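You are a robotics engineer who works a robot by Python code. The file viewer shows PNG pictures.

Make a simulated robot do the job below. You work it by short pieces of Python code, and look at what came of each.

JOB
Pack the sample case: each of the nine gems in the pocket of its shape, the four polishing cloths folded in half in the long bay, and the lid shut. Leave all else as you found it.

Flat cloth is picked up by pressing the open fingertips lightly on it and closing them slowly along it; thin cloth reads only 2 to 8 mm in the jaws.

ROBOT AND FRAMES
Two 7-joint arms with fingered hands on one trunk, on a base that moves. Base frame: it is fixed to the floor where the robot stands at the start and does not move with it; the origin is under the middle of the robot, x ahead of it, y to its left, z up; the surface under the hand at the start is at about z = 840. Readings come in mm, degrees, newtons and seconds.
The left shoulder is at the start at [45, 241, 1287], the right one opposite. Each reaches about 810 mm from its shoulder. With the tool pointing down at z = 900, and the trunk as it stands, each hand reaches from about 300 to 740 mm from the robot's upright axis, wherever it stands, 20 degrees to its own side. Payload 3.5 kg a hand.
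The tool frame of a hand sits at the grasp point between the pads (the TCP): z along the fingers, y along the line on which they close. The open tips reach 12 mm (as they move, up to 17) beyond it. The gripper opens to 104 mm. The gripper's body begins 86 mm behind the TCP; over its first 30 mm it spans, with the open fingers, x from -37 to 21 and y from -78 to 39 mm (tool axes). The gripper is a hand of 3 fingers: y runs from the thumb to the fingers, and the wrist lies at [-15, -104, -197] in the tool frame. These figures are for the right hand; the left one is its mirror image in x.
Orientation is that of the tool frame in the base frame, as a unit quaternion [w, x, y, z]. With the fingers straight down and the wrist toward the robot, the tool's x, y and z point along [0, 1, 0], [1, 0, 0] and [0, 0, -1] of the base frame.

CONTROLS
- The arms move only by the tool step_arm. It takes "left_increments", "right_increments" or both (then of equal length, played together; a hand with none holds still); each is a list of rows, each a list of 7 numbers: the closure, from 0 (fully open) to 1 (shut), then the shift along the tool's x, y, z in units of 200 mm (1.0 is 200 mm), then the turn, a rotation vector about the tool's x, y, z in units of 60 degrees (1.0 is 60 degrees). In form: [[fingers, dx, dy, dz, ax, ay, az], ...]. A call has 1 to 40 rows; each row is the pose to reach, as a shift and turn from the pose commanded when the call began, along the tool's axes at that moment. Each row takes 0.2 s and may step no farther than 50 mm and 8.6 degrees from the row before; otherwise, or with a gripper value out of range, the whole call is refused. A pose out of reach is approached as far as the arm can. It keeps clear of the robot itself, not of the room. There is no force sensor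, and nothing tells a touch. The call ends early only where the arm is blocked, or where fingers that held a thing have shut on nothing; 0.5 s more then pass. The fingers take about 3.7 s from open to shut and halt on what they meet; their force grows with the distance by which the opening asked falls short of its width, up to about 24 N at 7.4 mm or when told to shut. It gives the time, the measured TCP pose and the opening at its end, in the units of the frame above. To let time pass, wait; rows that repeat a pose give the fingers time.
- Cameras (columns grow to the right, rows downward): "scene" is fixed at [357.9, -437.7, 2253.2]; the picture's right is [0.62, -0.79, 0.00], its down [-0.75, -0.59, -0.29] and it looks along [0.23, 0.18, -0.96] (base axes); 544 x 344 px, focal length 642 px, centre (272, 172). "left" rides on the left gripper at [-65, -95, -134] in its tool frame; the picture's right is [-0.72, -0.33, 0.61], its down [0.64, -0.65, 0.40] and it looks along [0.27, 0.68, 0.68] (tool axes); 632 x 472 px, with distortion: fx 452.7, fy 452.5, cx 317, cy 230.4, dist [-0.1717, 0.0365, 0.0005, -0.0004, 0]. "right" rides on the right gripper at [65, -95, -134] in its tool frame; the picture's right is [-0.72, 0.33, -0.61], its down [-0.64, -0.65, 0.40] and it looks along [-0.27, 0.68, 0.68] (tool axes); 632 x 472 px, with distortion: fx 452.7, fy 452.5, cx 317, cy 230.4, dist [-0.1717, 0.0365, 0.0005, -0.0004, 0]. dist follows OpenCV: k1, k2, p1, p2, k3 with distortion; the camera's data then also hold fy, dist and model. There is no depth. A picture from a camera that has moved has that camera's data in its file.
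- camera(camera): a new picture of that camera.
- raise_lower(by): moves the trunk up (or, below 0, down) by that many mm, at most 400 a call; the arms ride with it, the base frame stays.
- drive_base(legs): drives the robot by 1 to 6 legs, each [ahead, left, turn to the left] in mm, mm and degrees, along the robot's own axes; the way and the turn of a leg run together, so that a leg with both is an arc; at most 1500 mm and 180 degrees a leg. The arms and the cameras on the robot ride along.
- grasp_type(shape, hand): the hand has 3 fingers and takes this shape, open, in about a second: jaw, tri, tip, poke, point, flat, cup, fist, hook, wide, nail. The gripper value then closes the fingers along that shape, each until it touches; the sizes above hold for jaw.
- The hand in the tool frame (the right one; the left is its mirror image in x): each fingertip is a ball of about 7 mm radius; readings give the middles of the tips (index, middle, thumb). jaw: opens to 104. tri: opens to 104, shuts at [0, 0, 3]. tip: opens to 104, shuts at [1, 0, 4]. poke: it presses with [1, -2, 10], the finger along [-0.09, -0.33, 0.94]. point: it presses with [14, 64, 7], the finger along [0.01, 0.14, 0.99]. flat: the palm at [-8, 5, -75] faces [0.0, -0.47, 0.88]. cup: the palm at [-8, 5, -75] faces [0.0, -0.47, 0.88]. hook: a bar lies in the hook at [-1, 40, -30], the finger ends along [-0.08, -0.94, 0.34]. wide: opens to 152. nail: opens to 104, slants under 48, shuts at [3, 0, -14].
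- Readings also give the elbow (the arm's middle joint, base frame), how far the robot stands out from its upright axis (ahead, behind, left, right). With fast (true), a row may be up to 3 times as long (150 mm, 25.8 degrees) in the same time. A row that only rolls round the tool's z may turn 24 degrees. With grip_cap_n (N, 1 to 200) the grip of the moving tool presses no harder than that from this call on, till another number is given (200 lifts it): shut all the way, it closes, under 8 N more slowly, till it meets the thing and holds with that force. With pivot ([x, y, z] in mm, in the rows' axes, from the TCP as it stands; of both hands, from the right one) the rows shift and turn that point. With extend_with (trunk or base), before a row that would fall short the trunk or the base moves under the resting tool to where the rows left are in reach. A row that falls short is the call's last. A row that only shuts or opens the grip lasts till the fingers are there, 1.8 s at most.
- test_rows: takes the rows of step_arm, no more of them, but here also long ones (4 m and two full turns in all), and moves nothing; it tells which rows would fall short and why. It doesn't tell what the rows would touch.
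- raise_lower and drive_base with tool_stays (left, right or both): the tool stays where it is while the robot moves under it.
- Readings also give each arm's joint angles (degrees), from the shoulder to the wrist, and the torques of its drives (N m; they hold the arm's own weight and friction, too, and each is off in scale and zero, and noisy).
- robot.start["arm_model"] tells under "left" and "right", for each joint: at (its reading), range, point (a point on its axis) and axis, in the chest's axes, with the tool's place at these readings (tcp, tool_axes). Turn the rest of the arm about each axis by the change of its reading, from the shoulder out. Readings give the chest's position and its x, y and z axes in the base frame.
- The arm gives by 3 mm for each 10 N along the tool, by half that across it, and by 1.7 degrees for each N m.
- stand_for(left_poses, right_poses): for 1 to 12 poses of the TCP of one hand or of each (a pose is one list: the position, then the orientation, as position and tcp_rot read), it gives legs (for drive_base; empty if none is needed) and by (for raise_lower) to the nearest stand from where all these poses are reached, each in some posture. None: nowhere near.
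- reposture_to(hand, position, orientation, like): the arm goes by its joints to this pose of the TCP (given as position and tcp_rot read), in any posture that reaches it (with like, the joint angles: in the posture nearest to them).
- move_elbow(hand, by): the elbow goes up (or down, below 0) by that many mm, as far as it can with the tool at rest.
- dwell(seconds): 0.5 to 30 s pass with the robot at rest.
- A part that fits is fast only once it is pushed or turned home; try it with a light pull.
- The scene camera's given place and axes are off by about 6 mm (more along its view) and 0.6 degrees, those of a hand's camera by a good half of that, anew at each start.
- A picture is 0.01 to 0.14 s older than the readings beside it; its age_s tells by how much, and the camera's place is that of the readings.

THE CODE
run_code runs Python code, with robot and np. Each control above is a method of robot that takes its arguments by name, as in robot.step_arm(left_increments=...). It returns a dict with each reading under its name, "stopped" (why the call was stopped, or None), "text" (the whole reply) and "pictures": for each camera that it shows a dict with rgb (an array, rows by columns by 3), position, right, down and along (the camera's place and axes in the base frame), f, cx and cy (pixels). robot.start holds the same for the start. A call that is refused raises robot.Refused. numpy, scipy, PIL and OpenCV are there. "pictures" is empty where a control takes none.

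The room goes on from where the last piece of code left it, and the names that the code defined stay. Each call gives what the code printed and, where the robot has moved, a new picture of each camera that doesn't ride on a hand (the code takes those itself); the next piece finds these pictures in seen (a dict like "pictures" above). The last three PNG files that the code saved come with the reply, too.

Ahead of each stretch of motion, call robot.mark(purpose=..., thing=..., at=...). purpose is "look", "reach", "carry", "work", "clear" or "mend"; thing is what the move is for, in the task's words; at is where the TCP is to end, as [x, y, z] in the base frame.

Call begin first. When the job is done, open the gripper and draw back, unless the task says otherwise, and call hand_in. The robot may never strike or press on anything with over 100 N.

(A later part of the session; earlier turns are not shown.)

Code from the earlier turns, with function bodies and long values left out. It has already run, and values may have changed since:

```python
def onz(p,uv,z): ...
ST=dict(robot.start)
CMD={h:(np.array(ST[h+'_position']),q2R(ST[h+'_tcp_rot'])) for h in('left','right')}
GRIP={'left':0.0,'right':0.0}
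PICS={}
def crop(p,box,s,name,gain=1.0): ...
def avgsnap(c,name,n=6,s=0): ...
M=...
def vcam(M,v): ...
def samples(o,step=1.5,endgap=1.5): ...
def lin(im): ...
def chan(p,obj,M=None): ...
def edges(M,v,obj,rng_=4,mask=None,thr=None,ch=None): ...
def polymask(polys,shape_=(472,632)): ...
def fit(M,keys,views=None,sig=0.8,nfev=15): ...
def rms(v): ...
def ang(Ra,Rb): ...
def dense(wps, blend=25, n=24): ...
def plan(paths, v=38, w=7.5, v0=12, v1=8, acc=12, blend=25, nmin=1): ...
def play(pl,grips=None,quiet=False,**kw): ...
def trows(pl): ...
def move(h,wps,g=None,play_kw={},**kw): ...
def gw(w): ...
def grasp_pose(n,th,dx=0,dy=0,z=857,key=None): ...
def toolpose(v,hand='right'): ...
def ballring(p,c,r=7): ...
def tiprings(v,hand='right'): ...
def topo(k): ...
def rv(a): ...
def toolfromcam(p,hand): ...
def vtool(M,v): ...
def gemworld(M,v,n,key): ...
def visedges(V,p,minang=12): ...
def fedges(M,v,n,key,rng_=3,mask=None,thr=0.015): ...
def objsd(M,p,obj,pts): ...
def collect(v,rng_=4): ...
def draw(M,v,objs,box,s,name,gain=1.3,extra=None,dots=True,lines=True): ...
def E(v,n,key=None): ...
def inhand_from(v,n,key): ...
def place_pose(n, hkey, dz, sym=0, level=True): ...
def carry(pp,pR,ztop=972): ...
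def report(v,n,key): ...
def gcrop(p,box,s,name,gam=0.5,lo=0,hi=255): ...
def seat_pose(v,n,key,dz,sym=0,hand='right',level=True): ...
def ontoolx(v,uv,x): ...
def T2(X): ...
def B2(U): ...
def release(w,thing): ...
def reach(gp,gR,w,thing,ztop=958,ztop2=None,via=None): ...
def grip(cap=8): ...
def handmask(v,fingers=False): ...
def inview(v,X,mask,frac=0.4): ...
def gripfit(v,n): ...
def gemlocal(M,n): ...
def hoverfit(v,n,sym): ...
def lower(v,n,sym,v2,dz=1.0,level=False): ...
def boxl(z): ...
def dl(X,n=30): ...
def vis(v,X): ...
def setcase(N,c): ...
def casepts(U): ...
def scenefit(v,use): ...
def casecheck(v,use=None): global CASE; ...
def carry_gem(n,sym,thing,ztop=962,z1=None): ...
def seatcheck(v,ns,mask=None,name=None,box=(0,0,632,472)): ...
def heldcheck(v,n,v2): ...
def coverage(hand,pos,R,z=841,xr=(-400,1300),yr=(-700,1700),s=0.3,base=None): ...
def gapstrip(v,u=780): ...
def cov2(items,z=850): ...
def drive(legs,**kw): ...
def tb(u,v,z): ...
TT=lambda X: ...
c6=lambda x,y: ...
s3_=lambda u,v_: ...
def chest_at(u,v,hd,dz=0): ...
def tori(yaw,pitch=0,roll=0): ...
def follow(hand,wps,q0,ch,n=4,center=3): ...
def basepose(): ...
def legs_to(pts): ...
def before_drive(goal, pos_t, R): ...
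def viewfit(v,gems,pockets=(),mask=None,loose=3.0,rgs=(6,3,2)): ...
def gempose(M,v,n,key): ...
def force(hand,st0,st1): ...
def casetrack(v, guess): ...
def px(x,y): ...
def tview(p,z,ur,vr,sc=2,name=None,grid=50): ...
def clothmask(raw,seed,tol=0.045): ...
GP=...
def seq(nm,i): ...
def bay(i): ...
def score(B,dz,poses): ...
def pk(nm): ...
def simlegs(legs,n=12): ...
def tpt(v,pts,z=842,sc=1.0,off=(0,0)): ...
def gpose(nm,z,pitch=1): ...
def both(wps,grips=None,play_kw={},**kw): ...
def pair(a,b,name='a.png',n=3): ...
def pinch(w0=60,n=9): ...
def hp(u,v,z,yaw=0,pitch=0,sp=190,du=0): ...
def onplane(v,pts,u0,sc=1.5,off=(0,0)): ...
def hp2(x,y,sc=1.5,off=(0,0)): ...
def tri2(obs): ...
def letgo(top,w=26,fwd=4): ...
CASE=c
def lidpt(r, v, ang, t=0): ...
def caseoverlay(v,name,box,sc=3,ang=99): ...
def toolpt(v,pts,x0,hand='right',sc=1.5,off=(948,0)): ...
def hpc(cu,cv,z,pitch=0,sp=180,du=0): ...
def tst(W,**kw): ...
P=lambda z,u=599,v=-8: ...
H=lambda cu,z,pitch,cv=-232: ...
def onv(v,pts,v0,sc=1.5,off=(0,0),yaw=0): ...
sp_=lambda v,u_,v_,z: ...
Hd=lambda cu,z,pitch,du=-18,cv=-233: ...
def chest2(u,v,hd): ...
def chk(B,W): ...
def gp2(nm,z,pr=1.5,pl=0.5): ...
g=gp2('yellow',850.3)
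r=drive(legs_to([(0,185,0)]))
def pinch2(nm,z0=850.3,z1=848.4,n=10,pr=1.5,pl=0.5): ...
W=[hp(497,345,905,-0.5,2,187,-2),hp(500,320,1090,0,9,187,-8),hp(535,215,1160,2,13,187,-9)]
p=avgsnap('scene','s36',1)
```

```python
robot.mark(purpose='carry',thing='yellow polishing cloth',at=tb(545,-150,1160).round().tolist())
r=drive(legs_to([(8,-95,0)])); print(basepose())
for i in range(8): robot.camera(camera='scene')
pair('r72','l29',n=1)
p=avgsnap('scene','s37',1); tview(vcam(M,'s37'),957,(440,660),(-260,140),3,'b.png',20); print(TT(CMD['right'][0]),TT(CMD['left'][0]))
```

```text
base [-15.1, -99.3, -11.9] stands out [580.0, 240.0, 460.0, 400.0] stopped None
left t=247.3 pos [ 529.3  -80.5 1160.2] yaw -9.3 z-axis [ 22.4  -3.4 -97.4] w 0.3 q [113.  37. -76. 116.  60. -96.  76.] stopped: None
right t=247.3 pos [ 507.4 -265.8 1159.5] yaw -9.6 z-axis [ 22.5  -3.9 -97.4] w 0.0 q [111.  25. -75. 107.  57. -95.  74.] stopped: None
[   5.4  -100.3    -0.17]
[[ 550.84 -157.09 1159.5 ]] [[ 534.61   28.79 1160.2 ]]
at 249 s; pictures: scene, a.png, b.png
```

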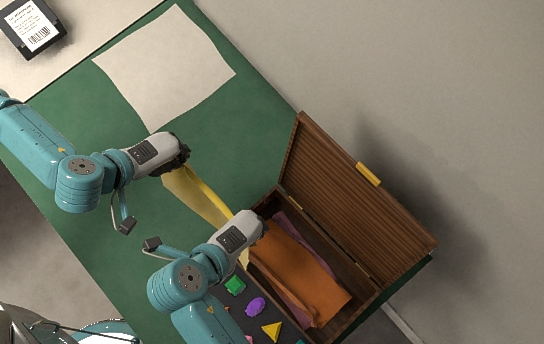

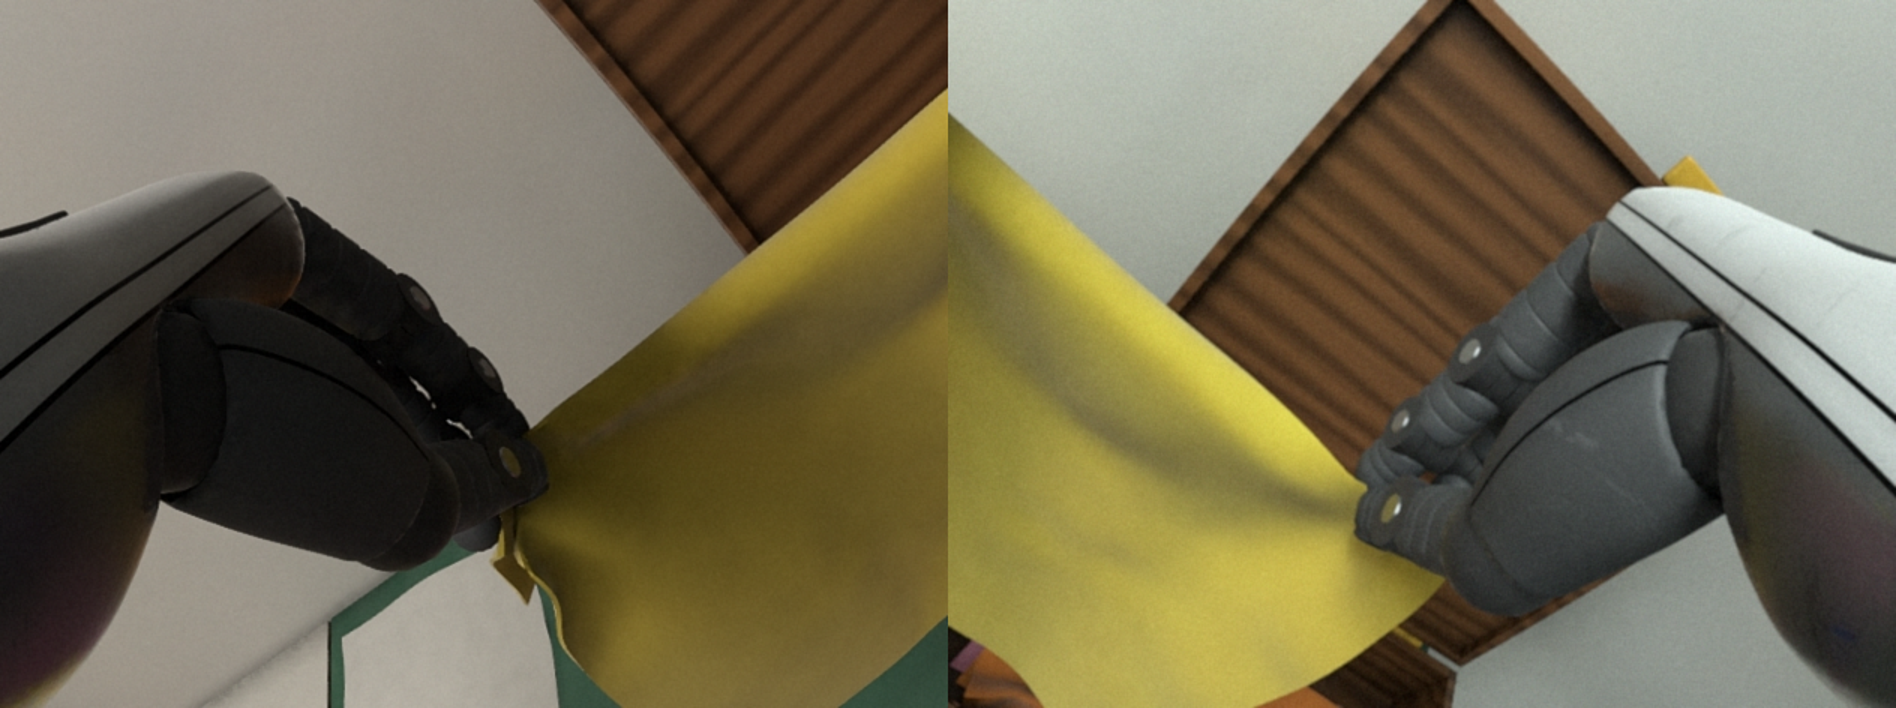

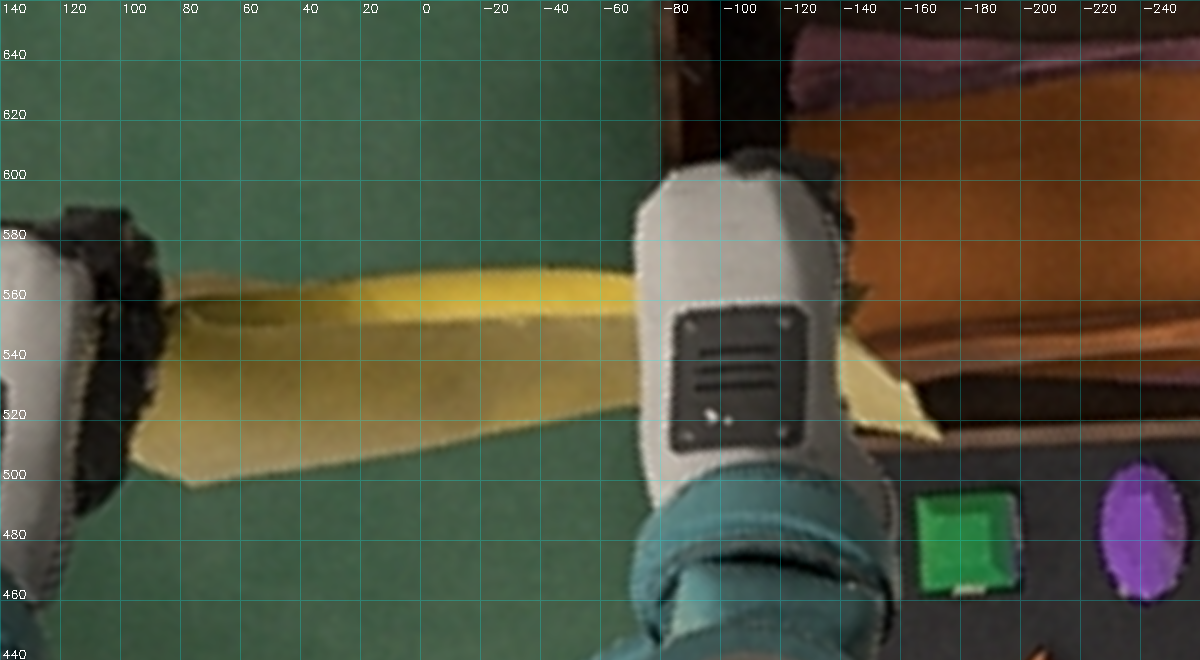

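```python
print(tpt('s36',[(323,380),(628,692)],957,4).tolist(),TT(PICS['s36']['cmd']['right'][0]),TT(PICS['s36']['cmd']['left'][0]))
Hy=lambda cu,z,pitch,du=-9,cv=-237:hpc(cu,cv,z,pitch,187,du)
W=[Hy(720,1160,20,-5,-240),Hy(770,1092,25,4,-242)]
robot.mark(purpose='carry',thing='yellow polishing cloth',at=W[-1]['right'][0].round().tolist())
both(W,v=22,v0=4,v1=3,acc=3.5,blend=40)
for i in range(8): robot.camera(camera='scene')
pair('r73','l30',n=1)
p=avgsnap('scene','s38',1); tview(vcam(M,'s38'),885,(480,780),(-420,-20),3,'b.png'); print(TT(CMD['right'][0]),TT(CMD['left'][0]))
```

```text
[[487.6, 356.2], [504.8, 105.9]] [[ 542.76  121.71 1160.  ]] [[ 527.24  308.29 1160.  ]]
right t=252.6 pos [ 611.5 -456.9 1092.3] yaw -8.1 z-axis [ 41.9  -6.  -90.6] w 0.0 q [ 95.  45. -76.  94.  42. -59.  54.] stopped: None
   err [-0.   0.4  0.3] 0.1 deg tips [[5.3, -2.0, 2.0], [-11.0, -5.1, 2.8], [0.9, -11.2, 0.6]]
left t=252.6 pos [ 642.  -272.8 1092. ] yaw -8.1 z-axis [ 41.9  -6.  -90.6] w 0.3 q [105.   1. -90.  70.  36. -76.  80.] stopped: None
   err [ 0.1 -0.   0. ] 0.1 deg tips [[-6.1, 10.0, 3.7], [10.3, -7.9, -0.1], [-4.7, -1.8, 0.7]]
[[ 691.74 -323.44 1092.  ]] [[ 683.97 -136.56 1092.  ]]
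at 253 s; pictures: scene, a.png, b.png
```

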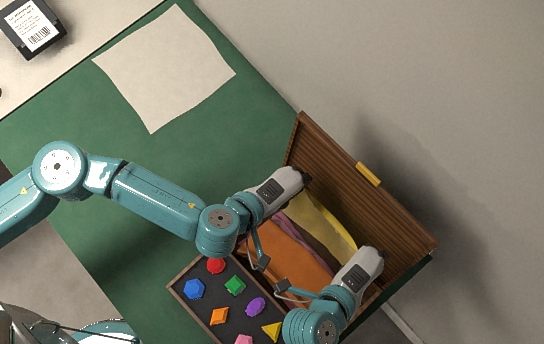

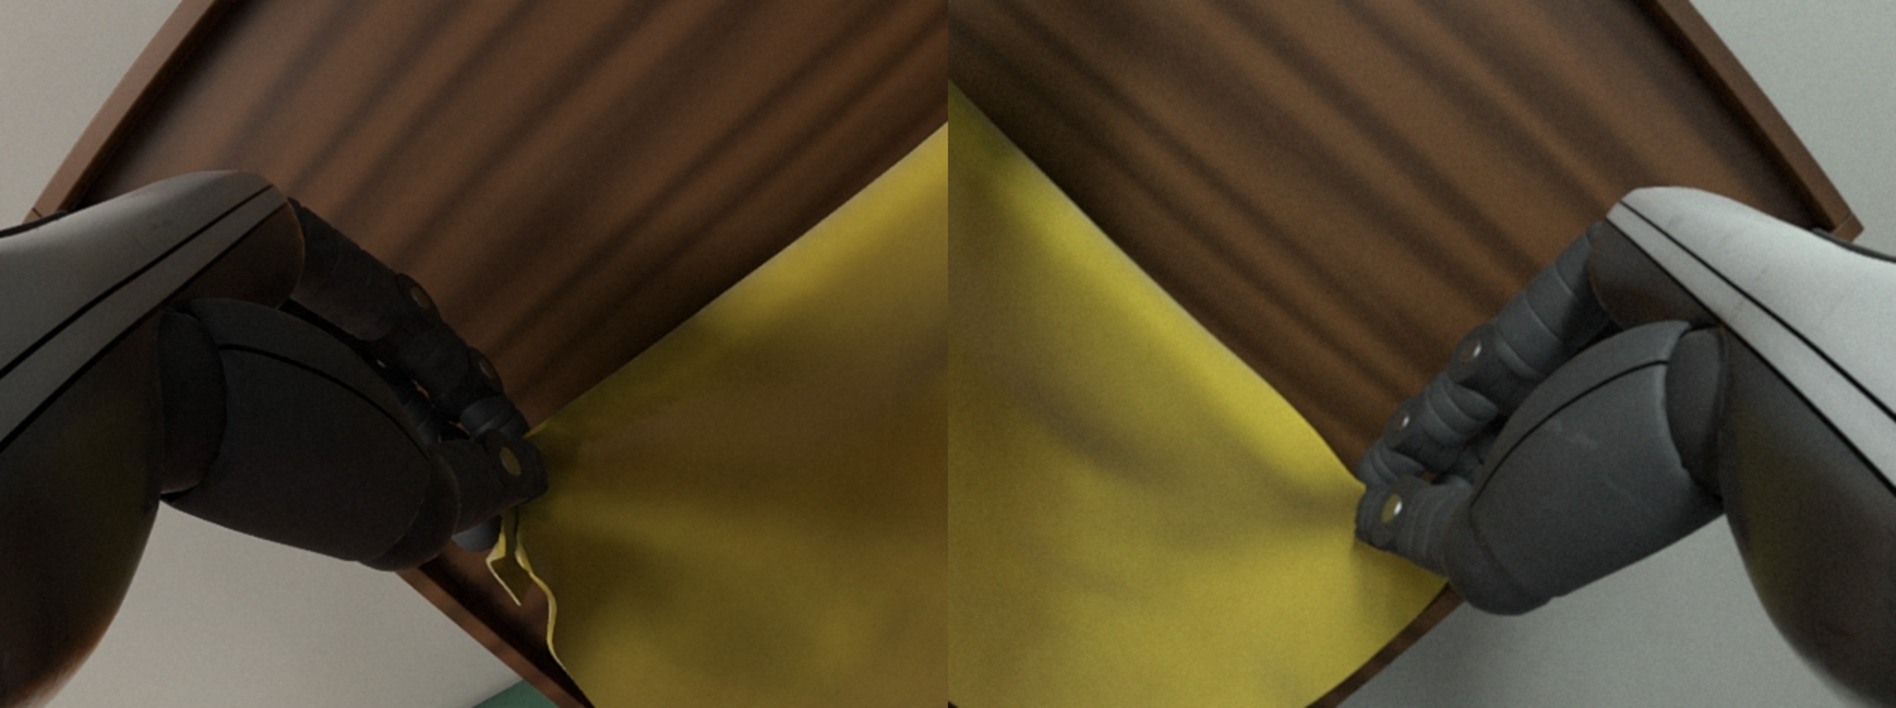

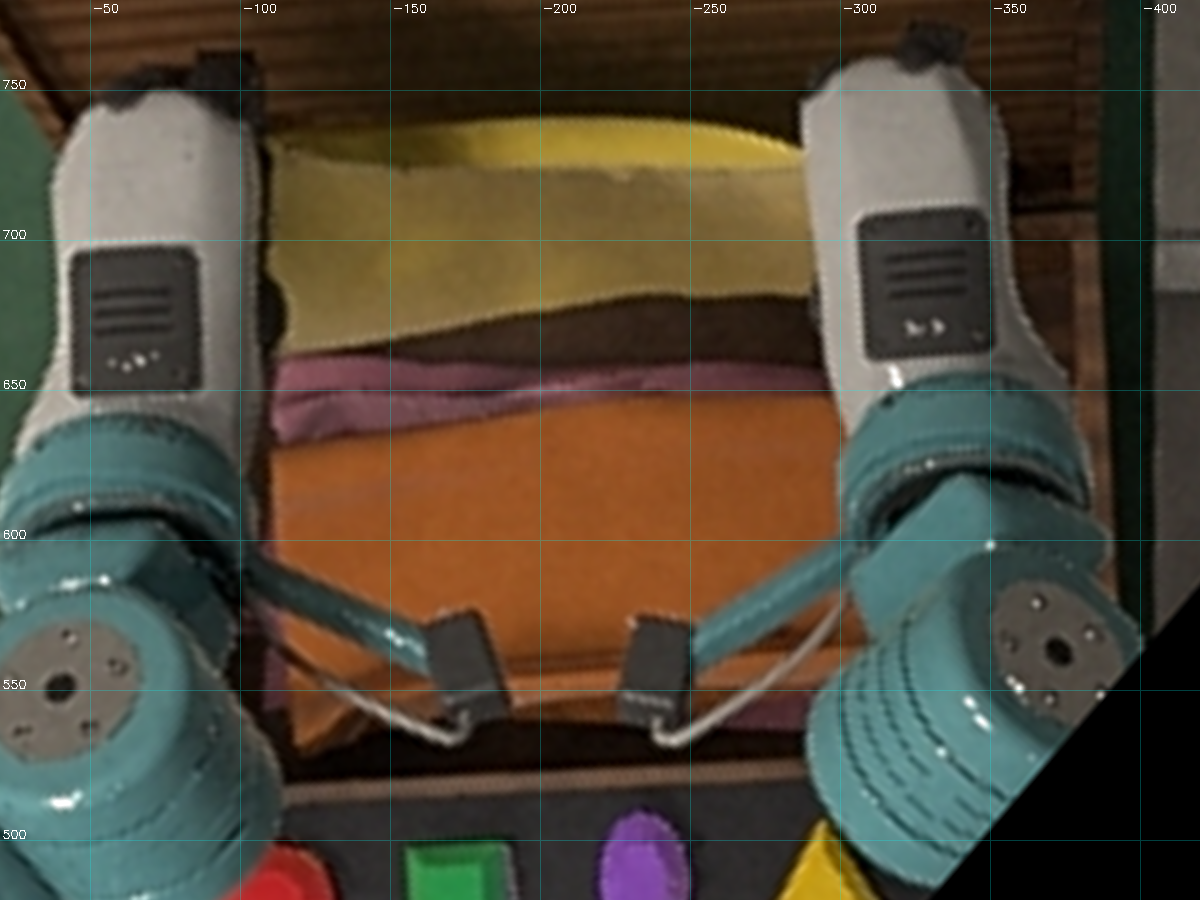

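```python
W=[Hy(768,1068,25,4,-242),Hy(686,1052,18,-4,-240),Hy(629,1006,10,-9,-238)]
robot.mark(purpose='work',thing='yellow polishing cloth',at=W[-1]['right'][0].round().tolist())
both(W,v=20,v0=7,v1=6,acc=6,blend=[8,20])
pair('r74','l31',n=1)
p=avgsnap('scene','s39',1); tview(vcam(M,'s39'),872,(480,740),(-420,-40),3,'b.png');
```

```text
right t=256.1 pos [ 479.1 -434.1 1006.5] yaw -8.1 z-axis [ 17.8  -2.5 -98.4] w 0.0 q [ 90.  58. -78. 120.  47. -71.  62.] stopped: None
   err [0.1 0.3 0.5] 0.3 deg tips [[6.3, -1.7, 2.8], [-12.1, -5.4, 1.6], [0.9, -11.2, 0.6]]
left t=256.1 pos [ 495.9 -248.1 1006.5] yaw -8.3 z-axis [ 17.   -2.6 -98.5] w 0.3 q [ 99.   6. -90.  99.  44. -95.  94.] stopped: None
   err [-0.6 -0.1  0.5] 0.2 deg tips [[-6.1, 10.0, 3.7], [10.5, -8.2, -0.3], [-4.3, -1.2, 1.2]]
at 256 s; pictures: scene, a.png, b.png
```

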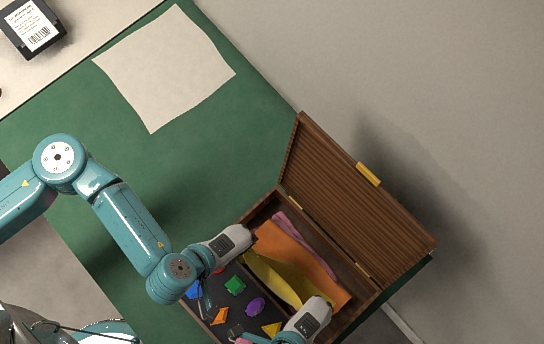

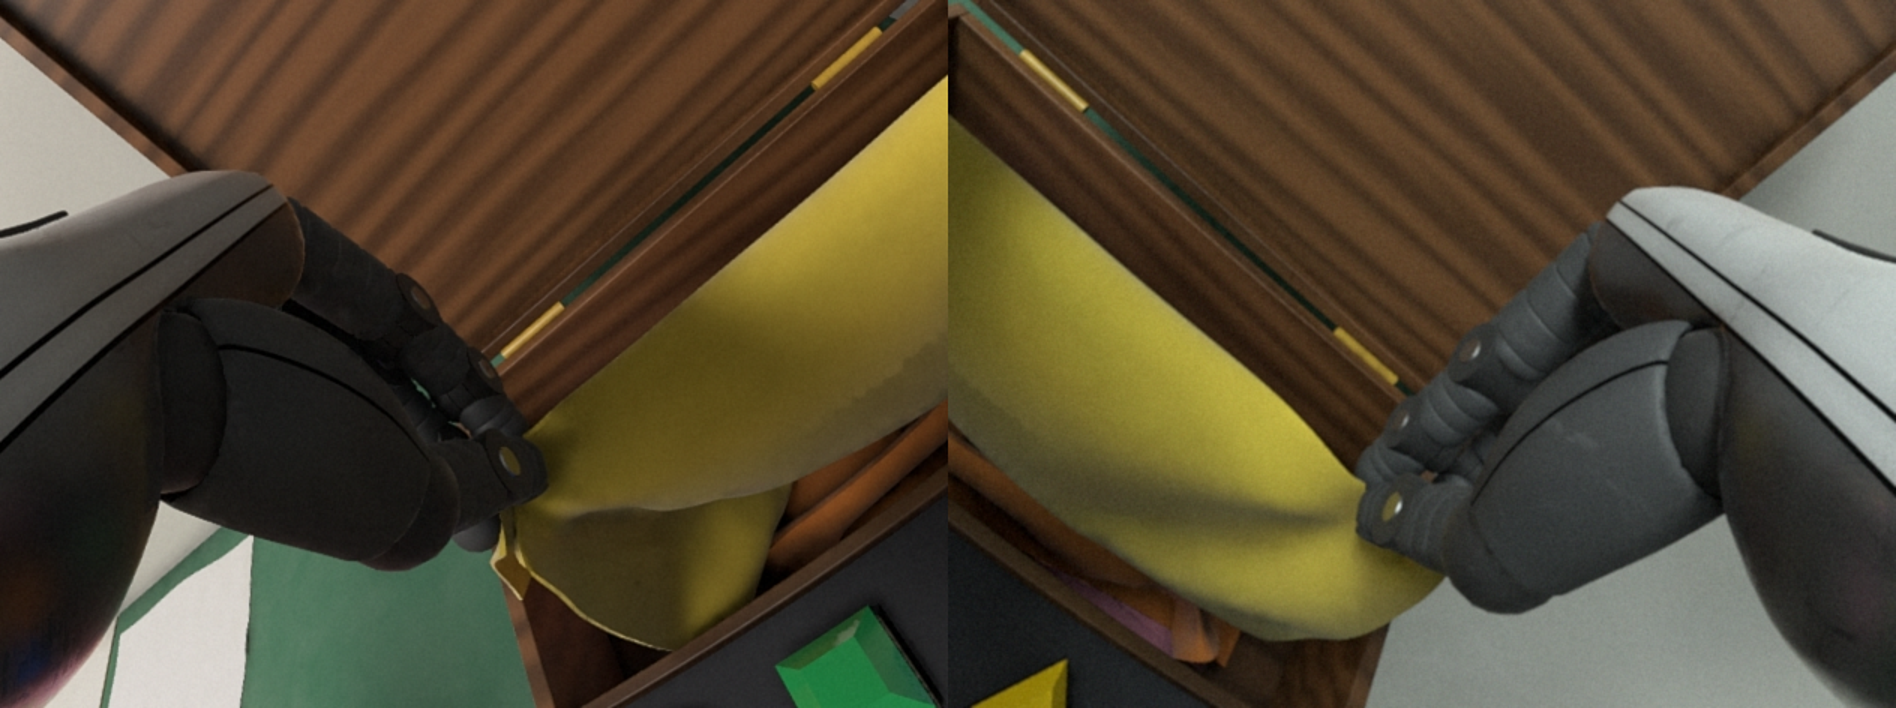

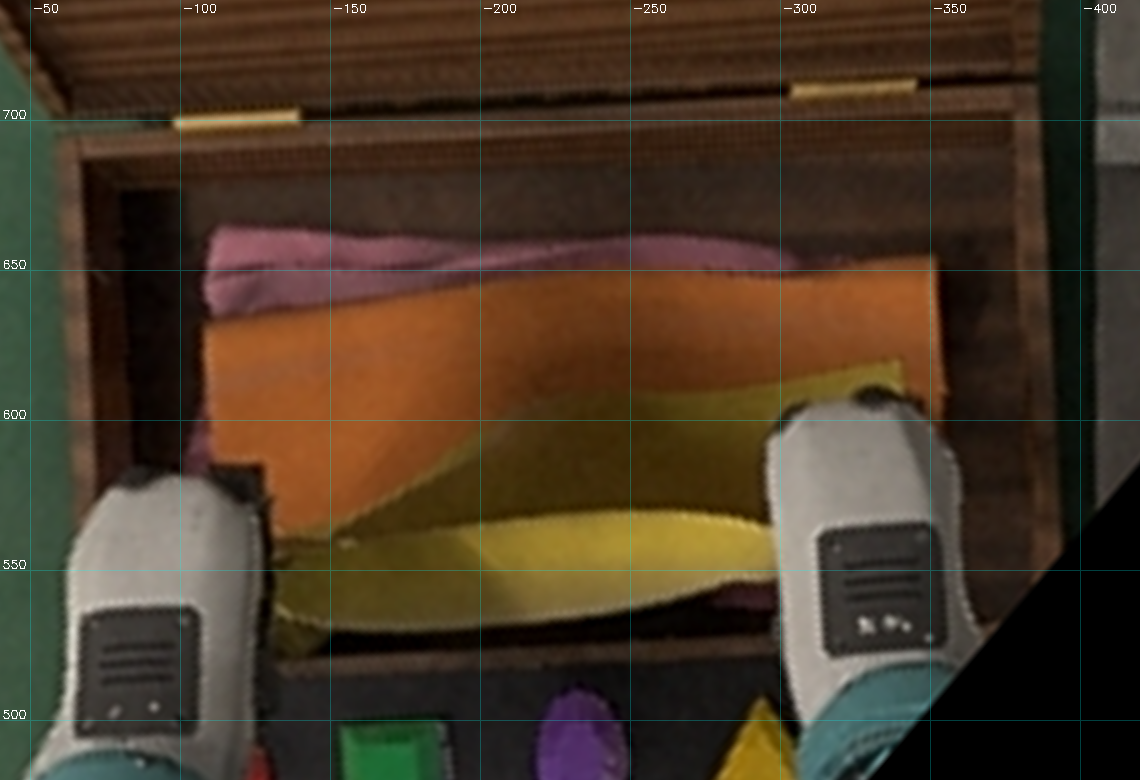

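```python
for z in(950,960,970,980):
    print(z,'R',tpt('r72',[(950,630),(1010,662),(1043,705)],z,1.5,(948,0)).tolist(),'L',tpt('l29',[(945,620),(842,705)],z,1.5).tolist(),
      'S',[TT(onz(vcam(M,'s37'),sp_('s37',u_,v_,957)[None],z))[0,:2].round(1).tolist() for u_,v_ in[(498,76),(507,10),(515.5,-25),(524,-65)]])
print(tpt('s39',[sp_('s39',620,-340,872)],868).tolist())
for v0 in(-26,-32): print('turn R',v0,onv('r74',[(1445,575),(1400,620),(1330,640),(1260,640)],v0,off=(948,0),yaw=3.6))
for v0 in(22,28): print('turn L',v0,onv('l31',[(520,560),(580,610),(672,650)],v0,yaw=3.6))
print('flap corner L',[onv('l30',[(488,560),(520,604)],v0,yaw=3.6) for v0 in(22,28)])
```

```text
950 R [[529.5, -91.3], [533.3, -119.0], [526.4, -140.7]] L [[521.6, -37.0], [513.0, 18.8]] S [[498.3, 78.3], [507.4, 11.9], [515.9, -23.2], [524.5, -63.5]]
960 R [[526.3, -91.4], [529.9, -118.2], [523.2, -139.2]] L [[518.2, -37.1], [509.9, 17.0]] S [[497.9, 75.0], [506.8, 9.2], [515.3, -25.8], [523.8, -65.7]]
970 R [[523.0, -91.5], [526.5, -117.4], [520.0, -137.8]] L [[514.9, -37.3], [506.8, 15.1]] S [[497.4, 71.7], [506.3, 6.4], [514.7, -28.3], [523.1, -67.9]]
980 R [[519.7, -91.6], [523.1, -116.7], [516.8, -136.3]] L [[511.5, -37.4], [503.7, 13.2]] S [[496.9, 68.4], [505.7, 3.6], [514.1, -30.8], [522.4, -70.1]]
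[[620.5, -340.0]]
turn R -26 [[-7.4, -26.0, -13.6], [-16.8, -26.0, -29.4], [-13.0, -26.0, -65.2], [2.1, -26.0, -119.8]]
turn R -32 [[-0.3, -32.0, -21.9], [-10.3, -32.0, -38.7], [-6.3, -32.0, -76.8], [9.8, -32.0, -134.9]]
turn L 22 [[3.5, 22.0, -37.9], [-6.0, 22.0, -65.0], [-4.7, 22.0, -129.1]]
turn L 28 [[11.9, 28.0, -48.6], [1.7, 28.0, -77.6], [3.1, 28.0, -146.1]]
flap corner L [[[1.9, 22.0, -20.0], [-6.8, 22.0, -32.4]], [[11.9, 28.0, -27.1], [2.6, 28.0, -40.4]]]
at 256 s; pictures: none, as the robot has not moved
```

```python
def Ht(cu,z,pitch,du=-9,cv=-238,tl=0,tr=0,sp=189):
    w=hpc(cu,cv,z,pitch,sp,du)
    return {'right':(w['right'][0],tori(CASE[2]+tr,pitch)),'left':(w['left'][0],tori(CASE[2]-tl,pitch))}
W=[Ht(655,1088,14,-6,-239,5,3),Ht(772,1082,26,4,-241,16,8)]
robot.mark(purpose='mend',thing='yellow polishing cloth',at=W[-1]['right'][0].round().tolist())
both(W,v=22,v0=8,v1=3,acc=4,blend=18)
for i in range(8): robot.camera(camera='scene')
pair('r75','l32',n=1)
p=avgsnap('scene','s40',1); tview(vcam(M,'s40'),885,(480,780),(-420,-20),3,'b.png');
```

```text
right t=259.6 pos [ 614.1 -457.4 1081.7] yaw -0.2 z-axis [ 43.9  -0.2 -89.8] w 0.0 q [ 93.  48. -75.  92.  47. -49.  44.] stopped: None
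   err [ 0.6  0.2 -0.3] 0.1 deg tips [[5.6, -2.1, 1.9], [-12.1, -5.4, 1.6], [-0.6, -11.4, 0.7]]
left t=259.6 pos [ 644.1 -271.2 1082.5] yaw -23.9 z-axis [ 39.8 -17.9 -90. ] w 0.3 q [102.  10. -87.  78.  36. -62.  69.] stopped: None
   err [-0.1 -0.1  0.5] 0.2 deg tips [[-6.1, 10.0, 3.7], [10.5, -8.2, -0.3], [-4.3, -1.2, 1.2]]
at 260 s; pictures: scene, a.png, b.png
```

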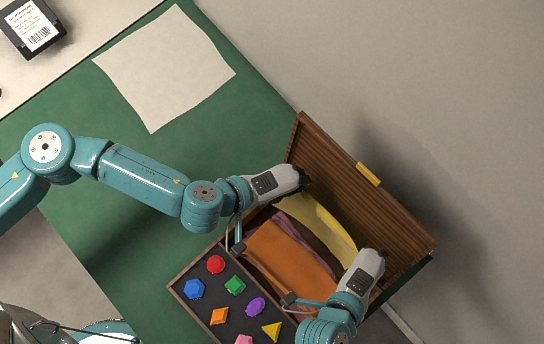

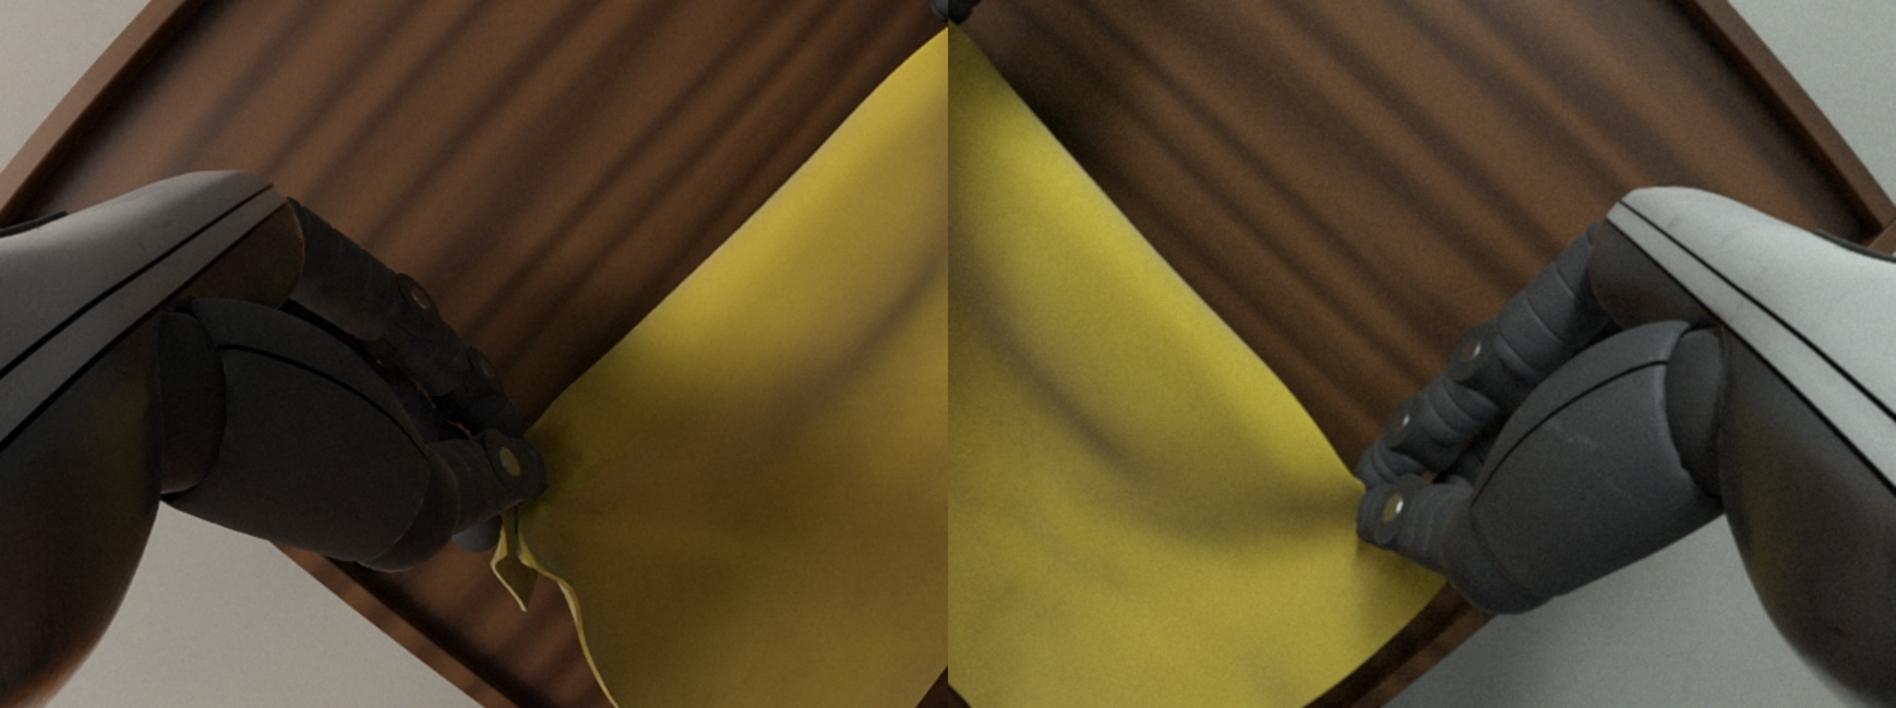

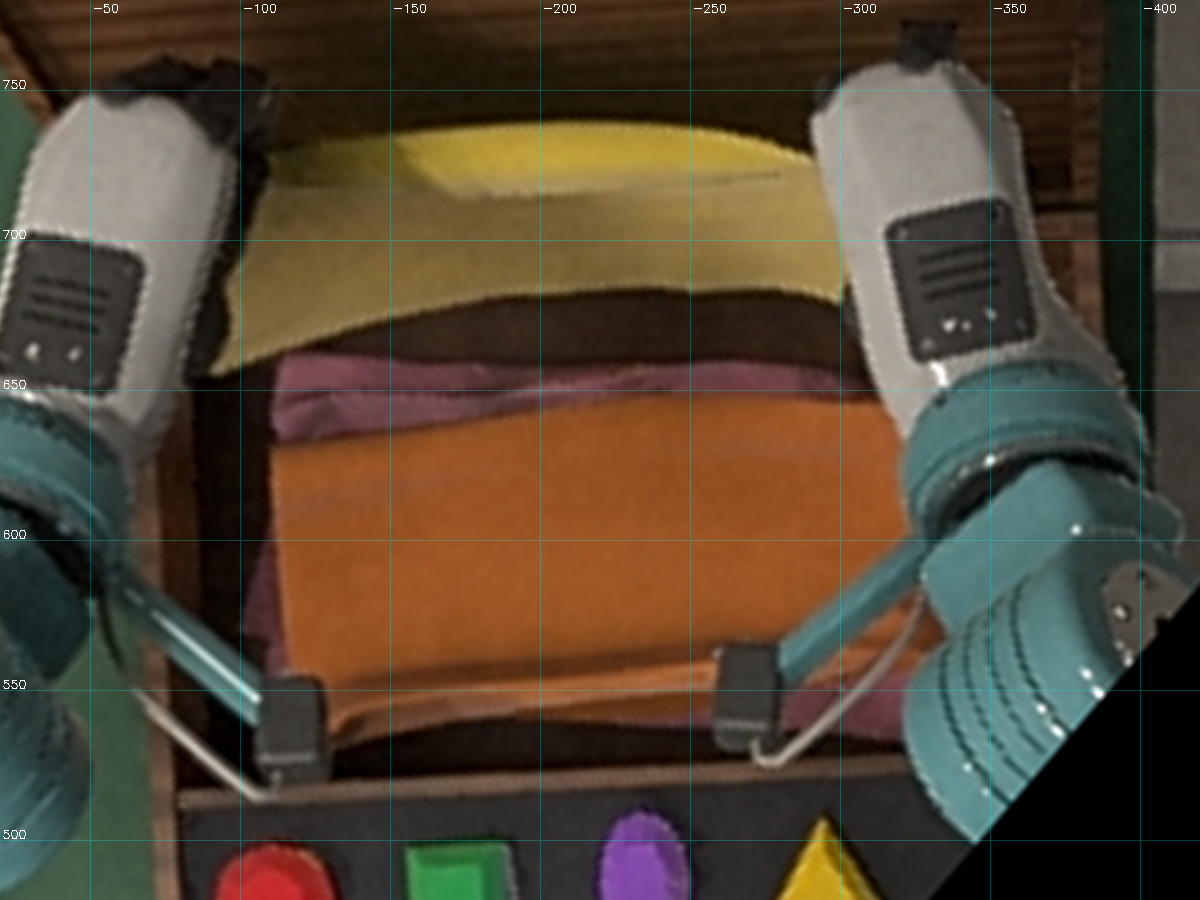

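```python
W=[Ht(777,1076,26,12,-255,12,6),Ht(776,1048,26,12,-255,12,6)]
robot.mark(purpose='mend',thing='yellow polishing cloth',at=W[-1]['right'][0].round().tolist())
both(W,v=12,v0=6,v1=5,acc=4,blend=6)
p=avgsnap('scene','s41',1); tview(vcam(M,'s41'),862,(560,760),(-420,-20),3,'c.png');
W=[Ht(712,1036,20,0,-250,6,3),Ht(655,988,12,-9,-244,0,0)]
robot.mark(purpose='work',thing='yellow polishing cloth',at=W[-1]['right'][0].round().tolist())
both(W,v=18,v0=8,v1=6,acc=5,blend=20)
pair('r76','l33',n=1)
p=avgsnap('scene','s42',1); tview(vcam(M,'s42'),872,(480,740),(-420,-40),3,'b.png');
```

```text
right t=261.8 pos [ 612.  -470.9 1048.3] yaw -2.3 z-axis [ 44.1  -1.7 -89.8] w 0.0 q [ 88.  49. -75.  93.  42. -47.  48.] stopped: None
   err [0.5 0.6 0.3] 0.2 deg tips [[5.6, -2.1, 1.9], [-12.1, -5.4, 1.6], [-0.6, -11.4, 0.7]]
left t=261.8 pos [ 649.7 -286.1 1048.2] yaw -20.3 z-axis [ 40.7 -15.4 -90.1] w 0.3 q [ 98.   5. -89.  72.  31. -63.  73.] stopped: None
   err [-0.4 -0.   0.2] 0.4 deg tips [[-6.1, 10.0, 3.7], [10.5, -8.2, -0.3], [-4.3, -1.2, 1.2]]
right t=264.7 pos [ 504.  -444.8  987.9] yaw -7.9 z-axis [ 20.5  -2.7 -97.8] w 0.0 q [ 85.  56. -77. 114.  43. -67.  60.] stopped: None
   err [ 0.3  0.2 -0.1] 0.2 deg tips [[5.9, -2.1, 3.2], [-12.1, -5.4, 1.6], [0.6, -11.0, 1.3]]
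left t=264.7 pos [ 520.8 -256.8  988.2] yaw -8.2 z-axis [ 20.6  -3.2 -97.8] w 0.3 q [ 95.   5. -89.  94.  38. -92.  91.] stopped: None
   err [-0.7 -0.2  0.2] 0.2 deg tips [[-6.1, 10.0, 3.7], [10.5, -8.2, -0.3], [-4.3, -1.2, 1.2]]
at 265 s; pictures: scene, c.png, a.png, b.png
```

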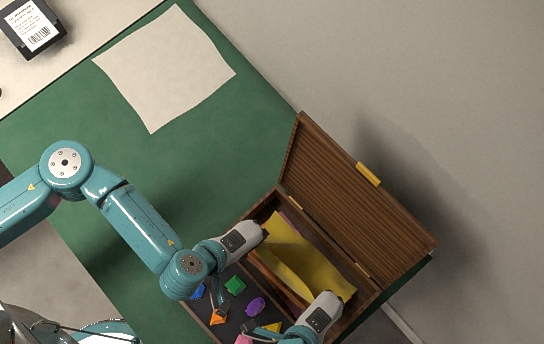

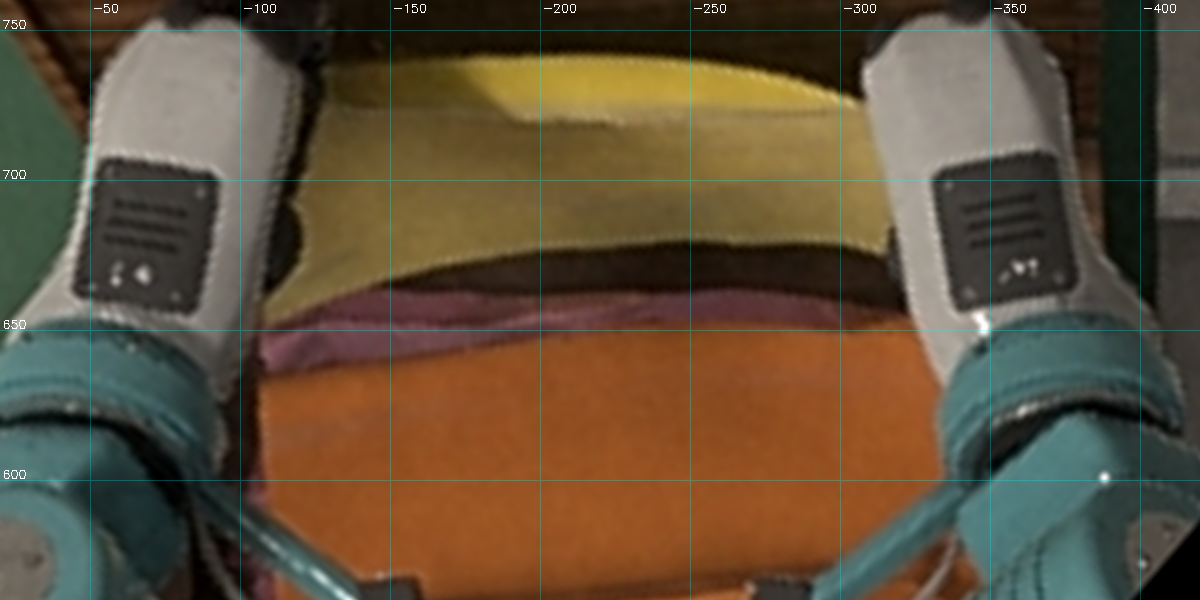

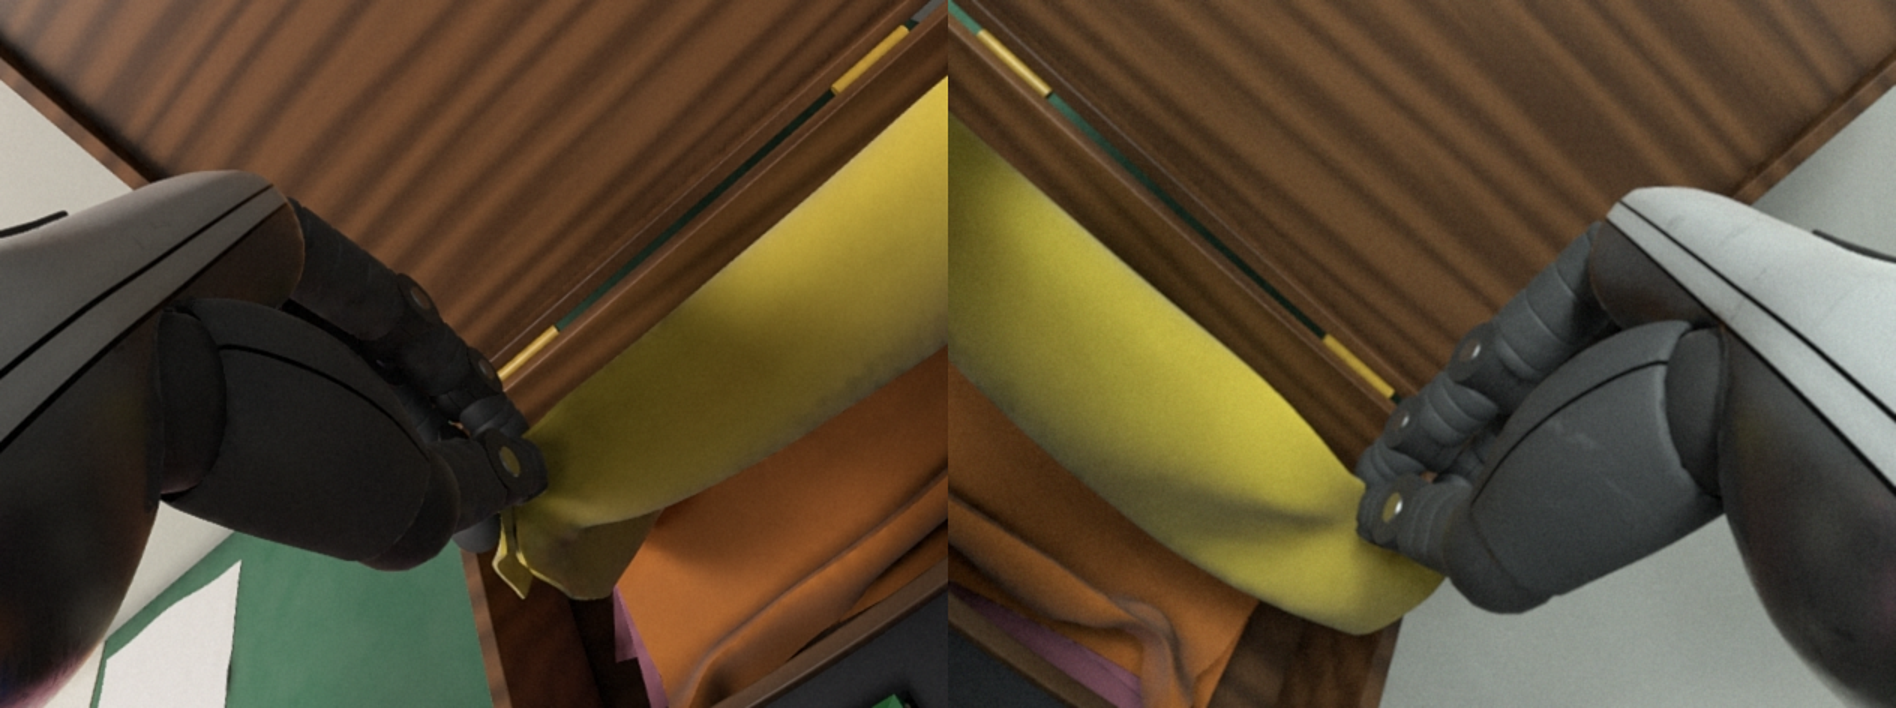

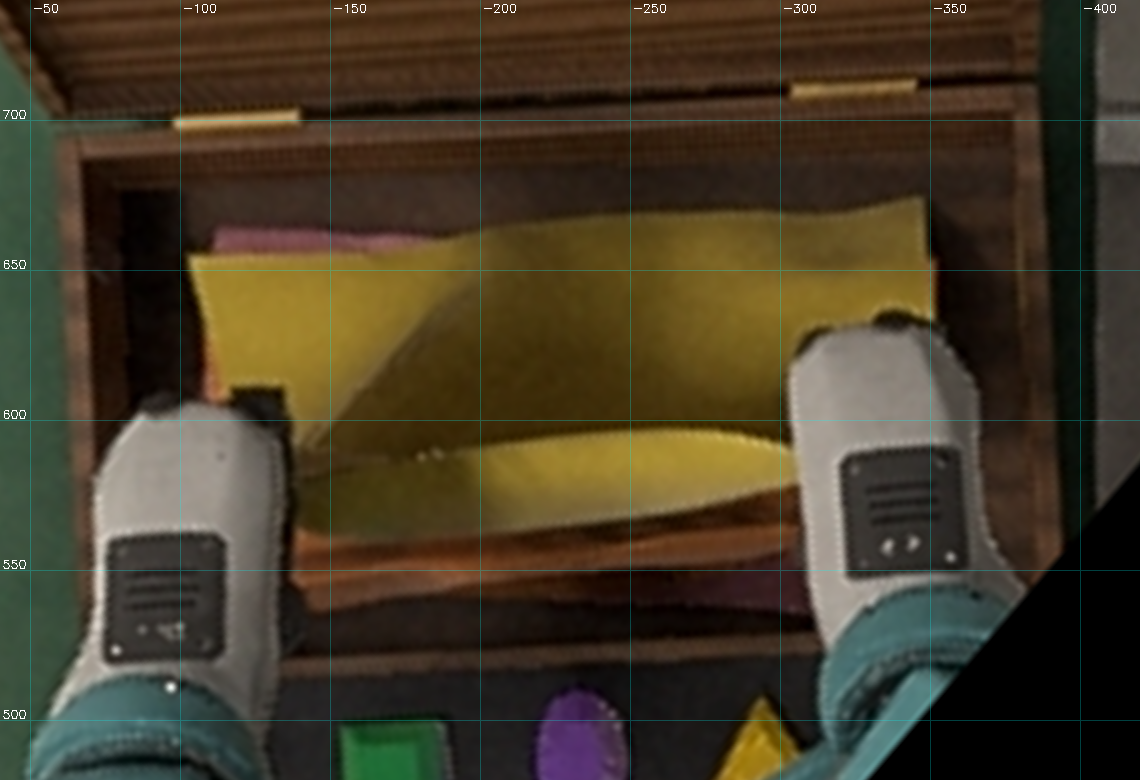

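```python
W=[Ht(652,966,14,-9,-241),Ht(690,950,22,-4,-239),Ht(726,930,27,4,-238)]
robot.mark(purpose='work',thing='yellow polishing cloth',at=W[-1]['right'][0].round().tolist())
both(W,v=16,v0=7,v1=5,acc=5,blend=[12,15])
pair('r77','l34',n=1)
p=avgsnap('scene','s43',2); tview(vcam(M,'s43'),878,(480,740),(-420,-40),3,'b.png');
```

```text
right t=267.0 pos [ 568.4 -448.5  930.3] yaw -7.9 z-axis [ 45.1  -6.4 -89. ] w 0.0 q [ 74.  50. -80. 104.  12. -51.  74.] stopped: None
   err [-0.  -0.4  0.3] 0.2 deg tips [[6.0, -1.9, 2.2], [-12.1, -5.4, 1.6], [0.6, -11.0, 1.3]]
left t=267.0 pos [ 599.  -262.1  930.4] yaw -8.3 z-axis [ 44.7  -6.6 -89.2] w 0.3 q [  89.    3. -100.   81.   17.  -78.   98.] stopped: None
   err [-0.1 -0.5  0.4] 0.2 deg tips [[-6.1, 10.0, 3.7], [10.5, -8.2, -0.3], [-4.3, -1.2, 1.2]]
at 267 s; pictures: scene, a.png, b.png
```

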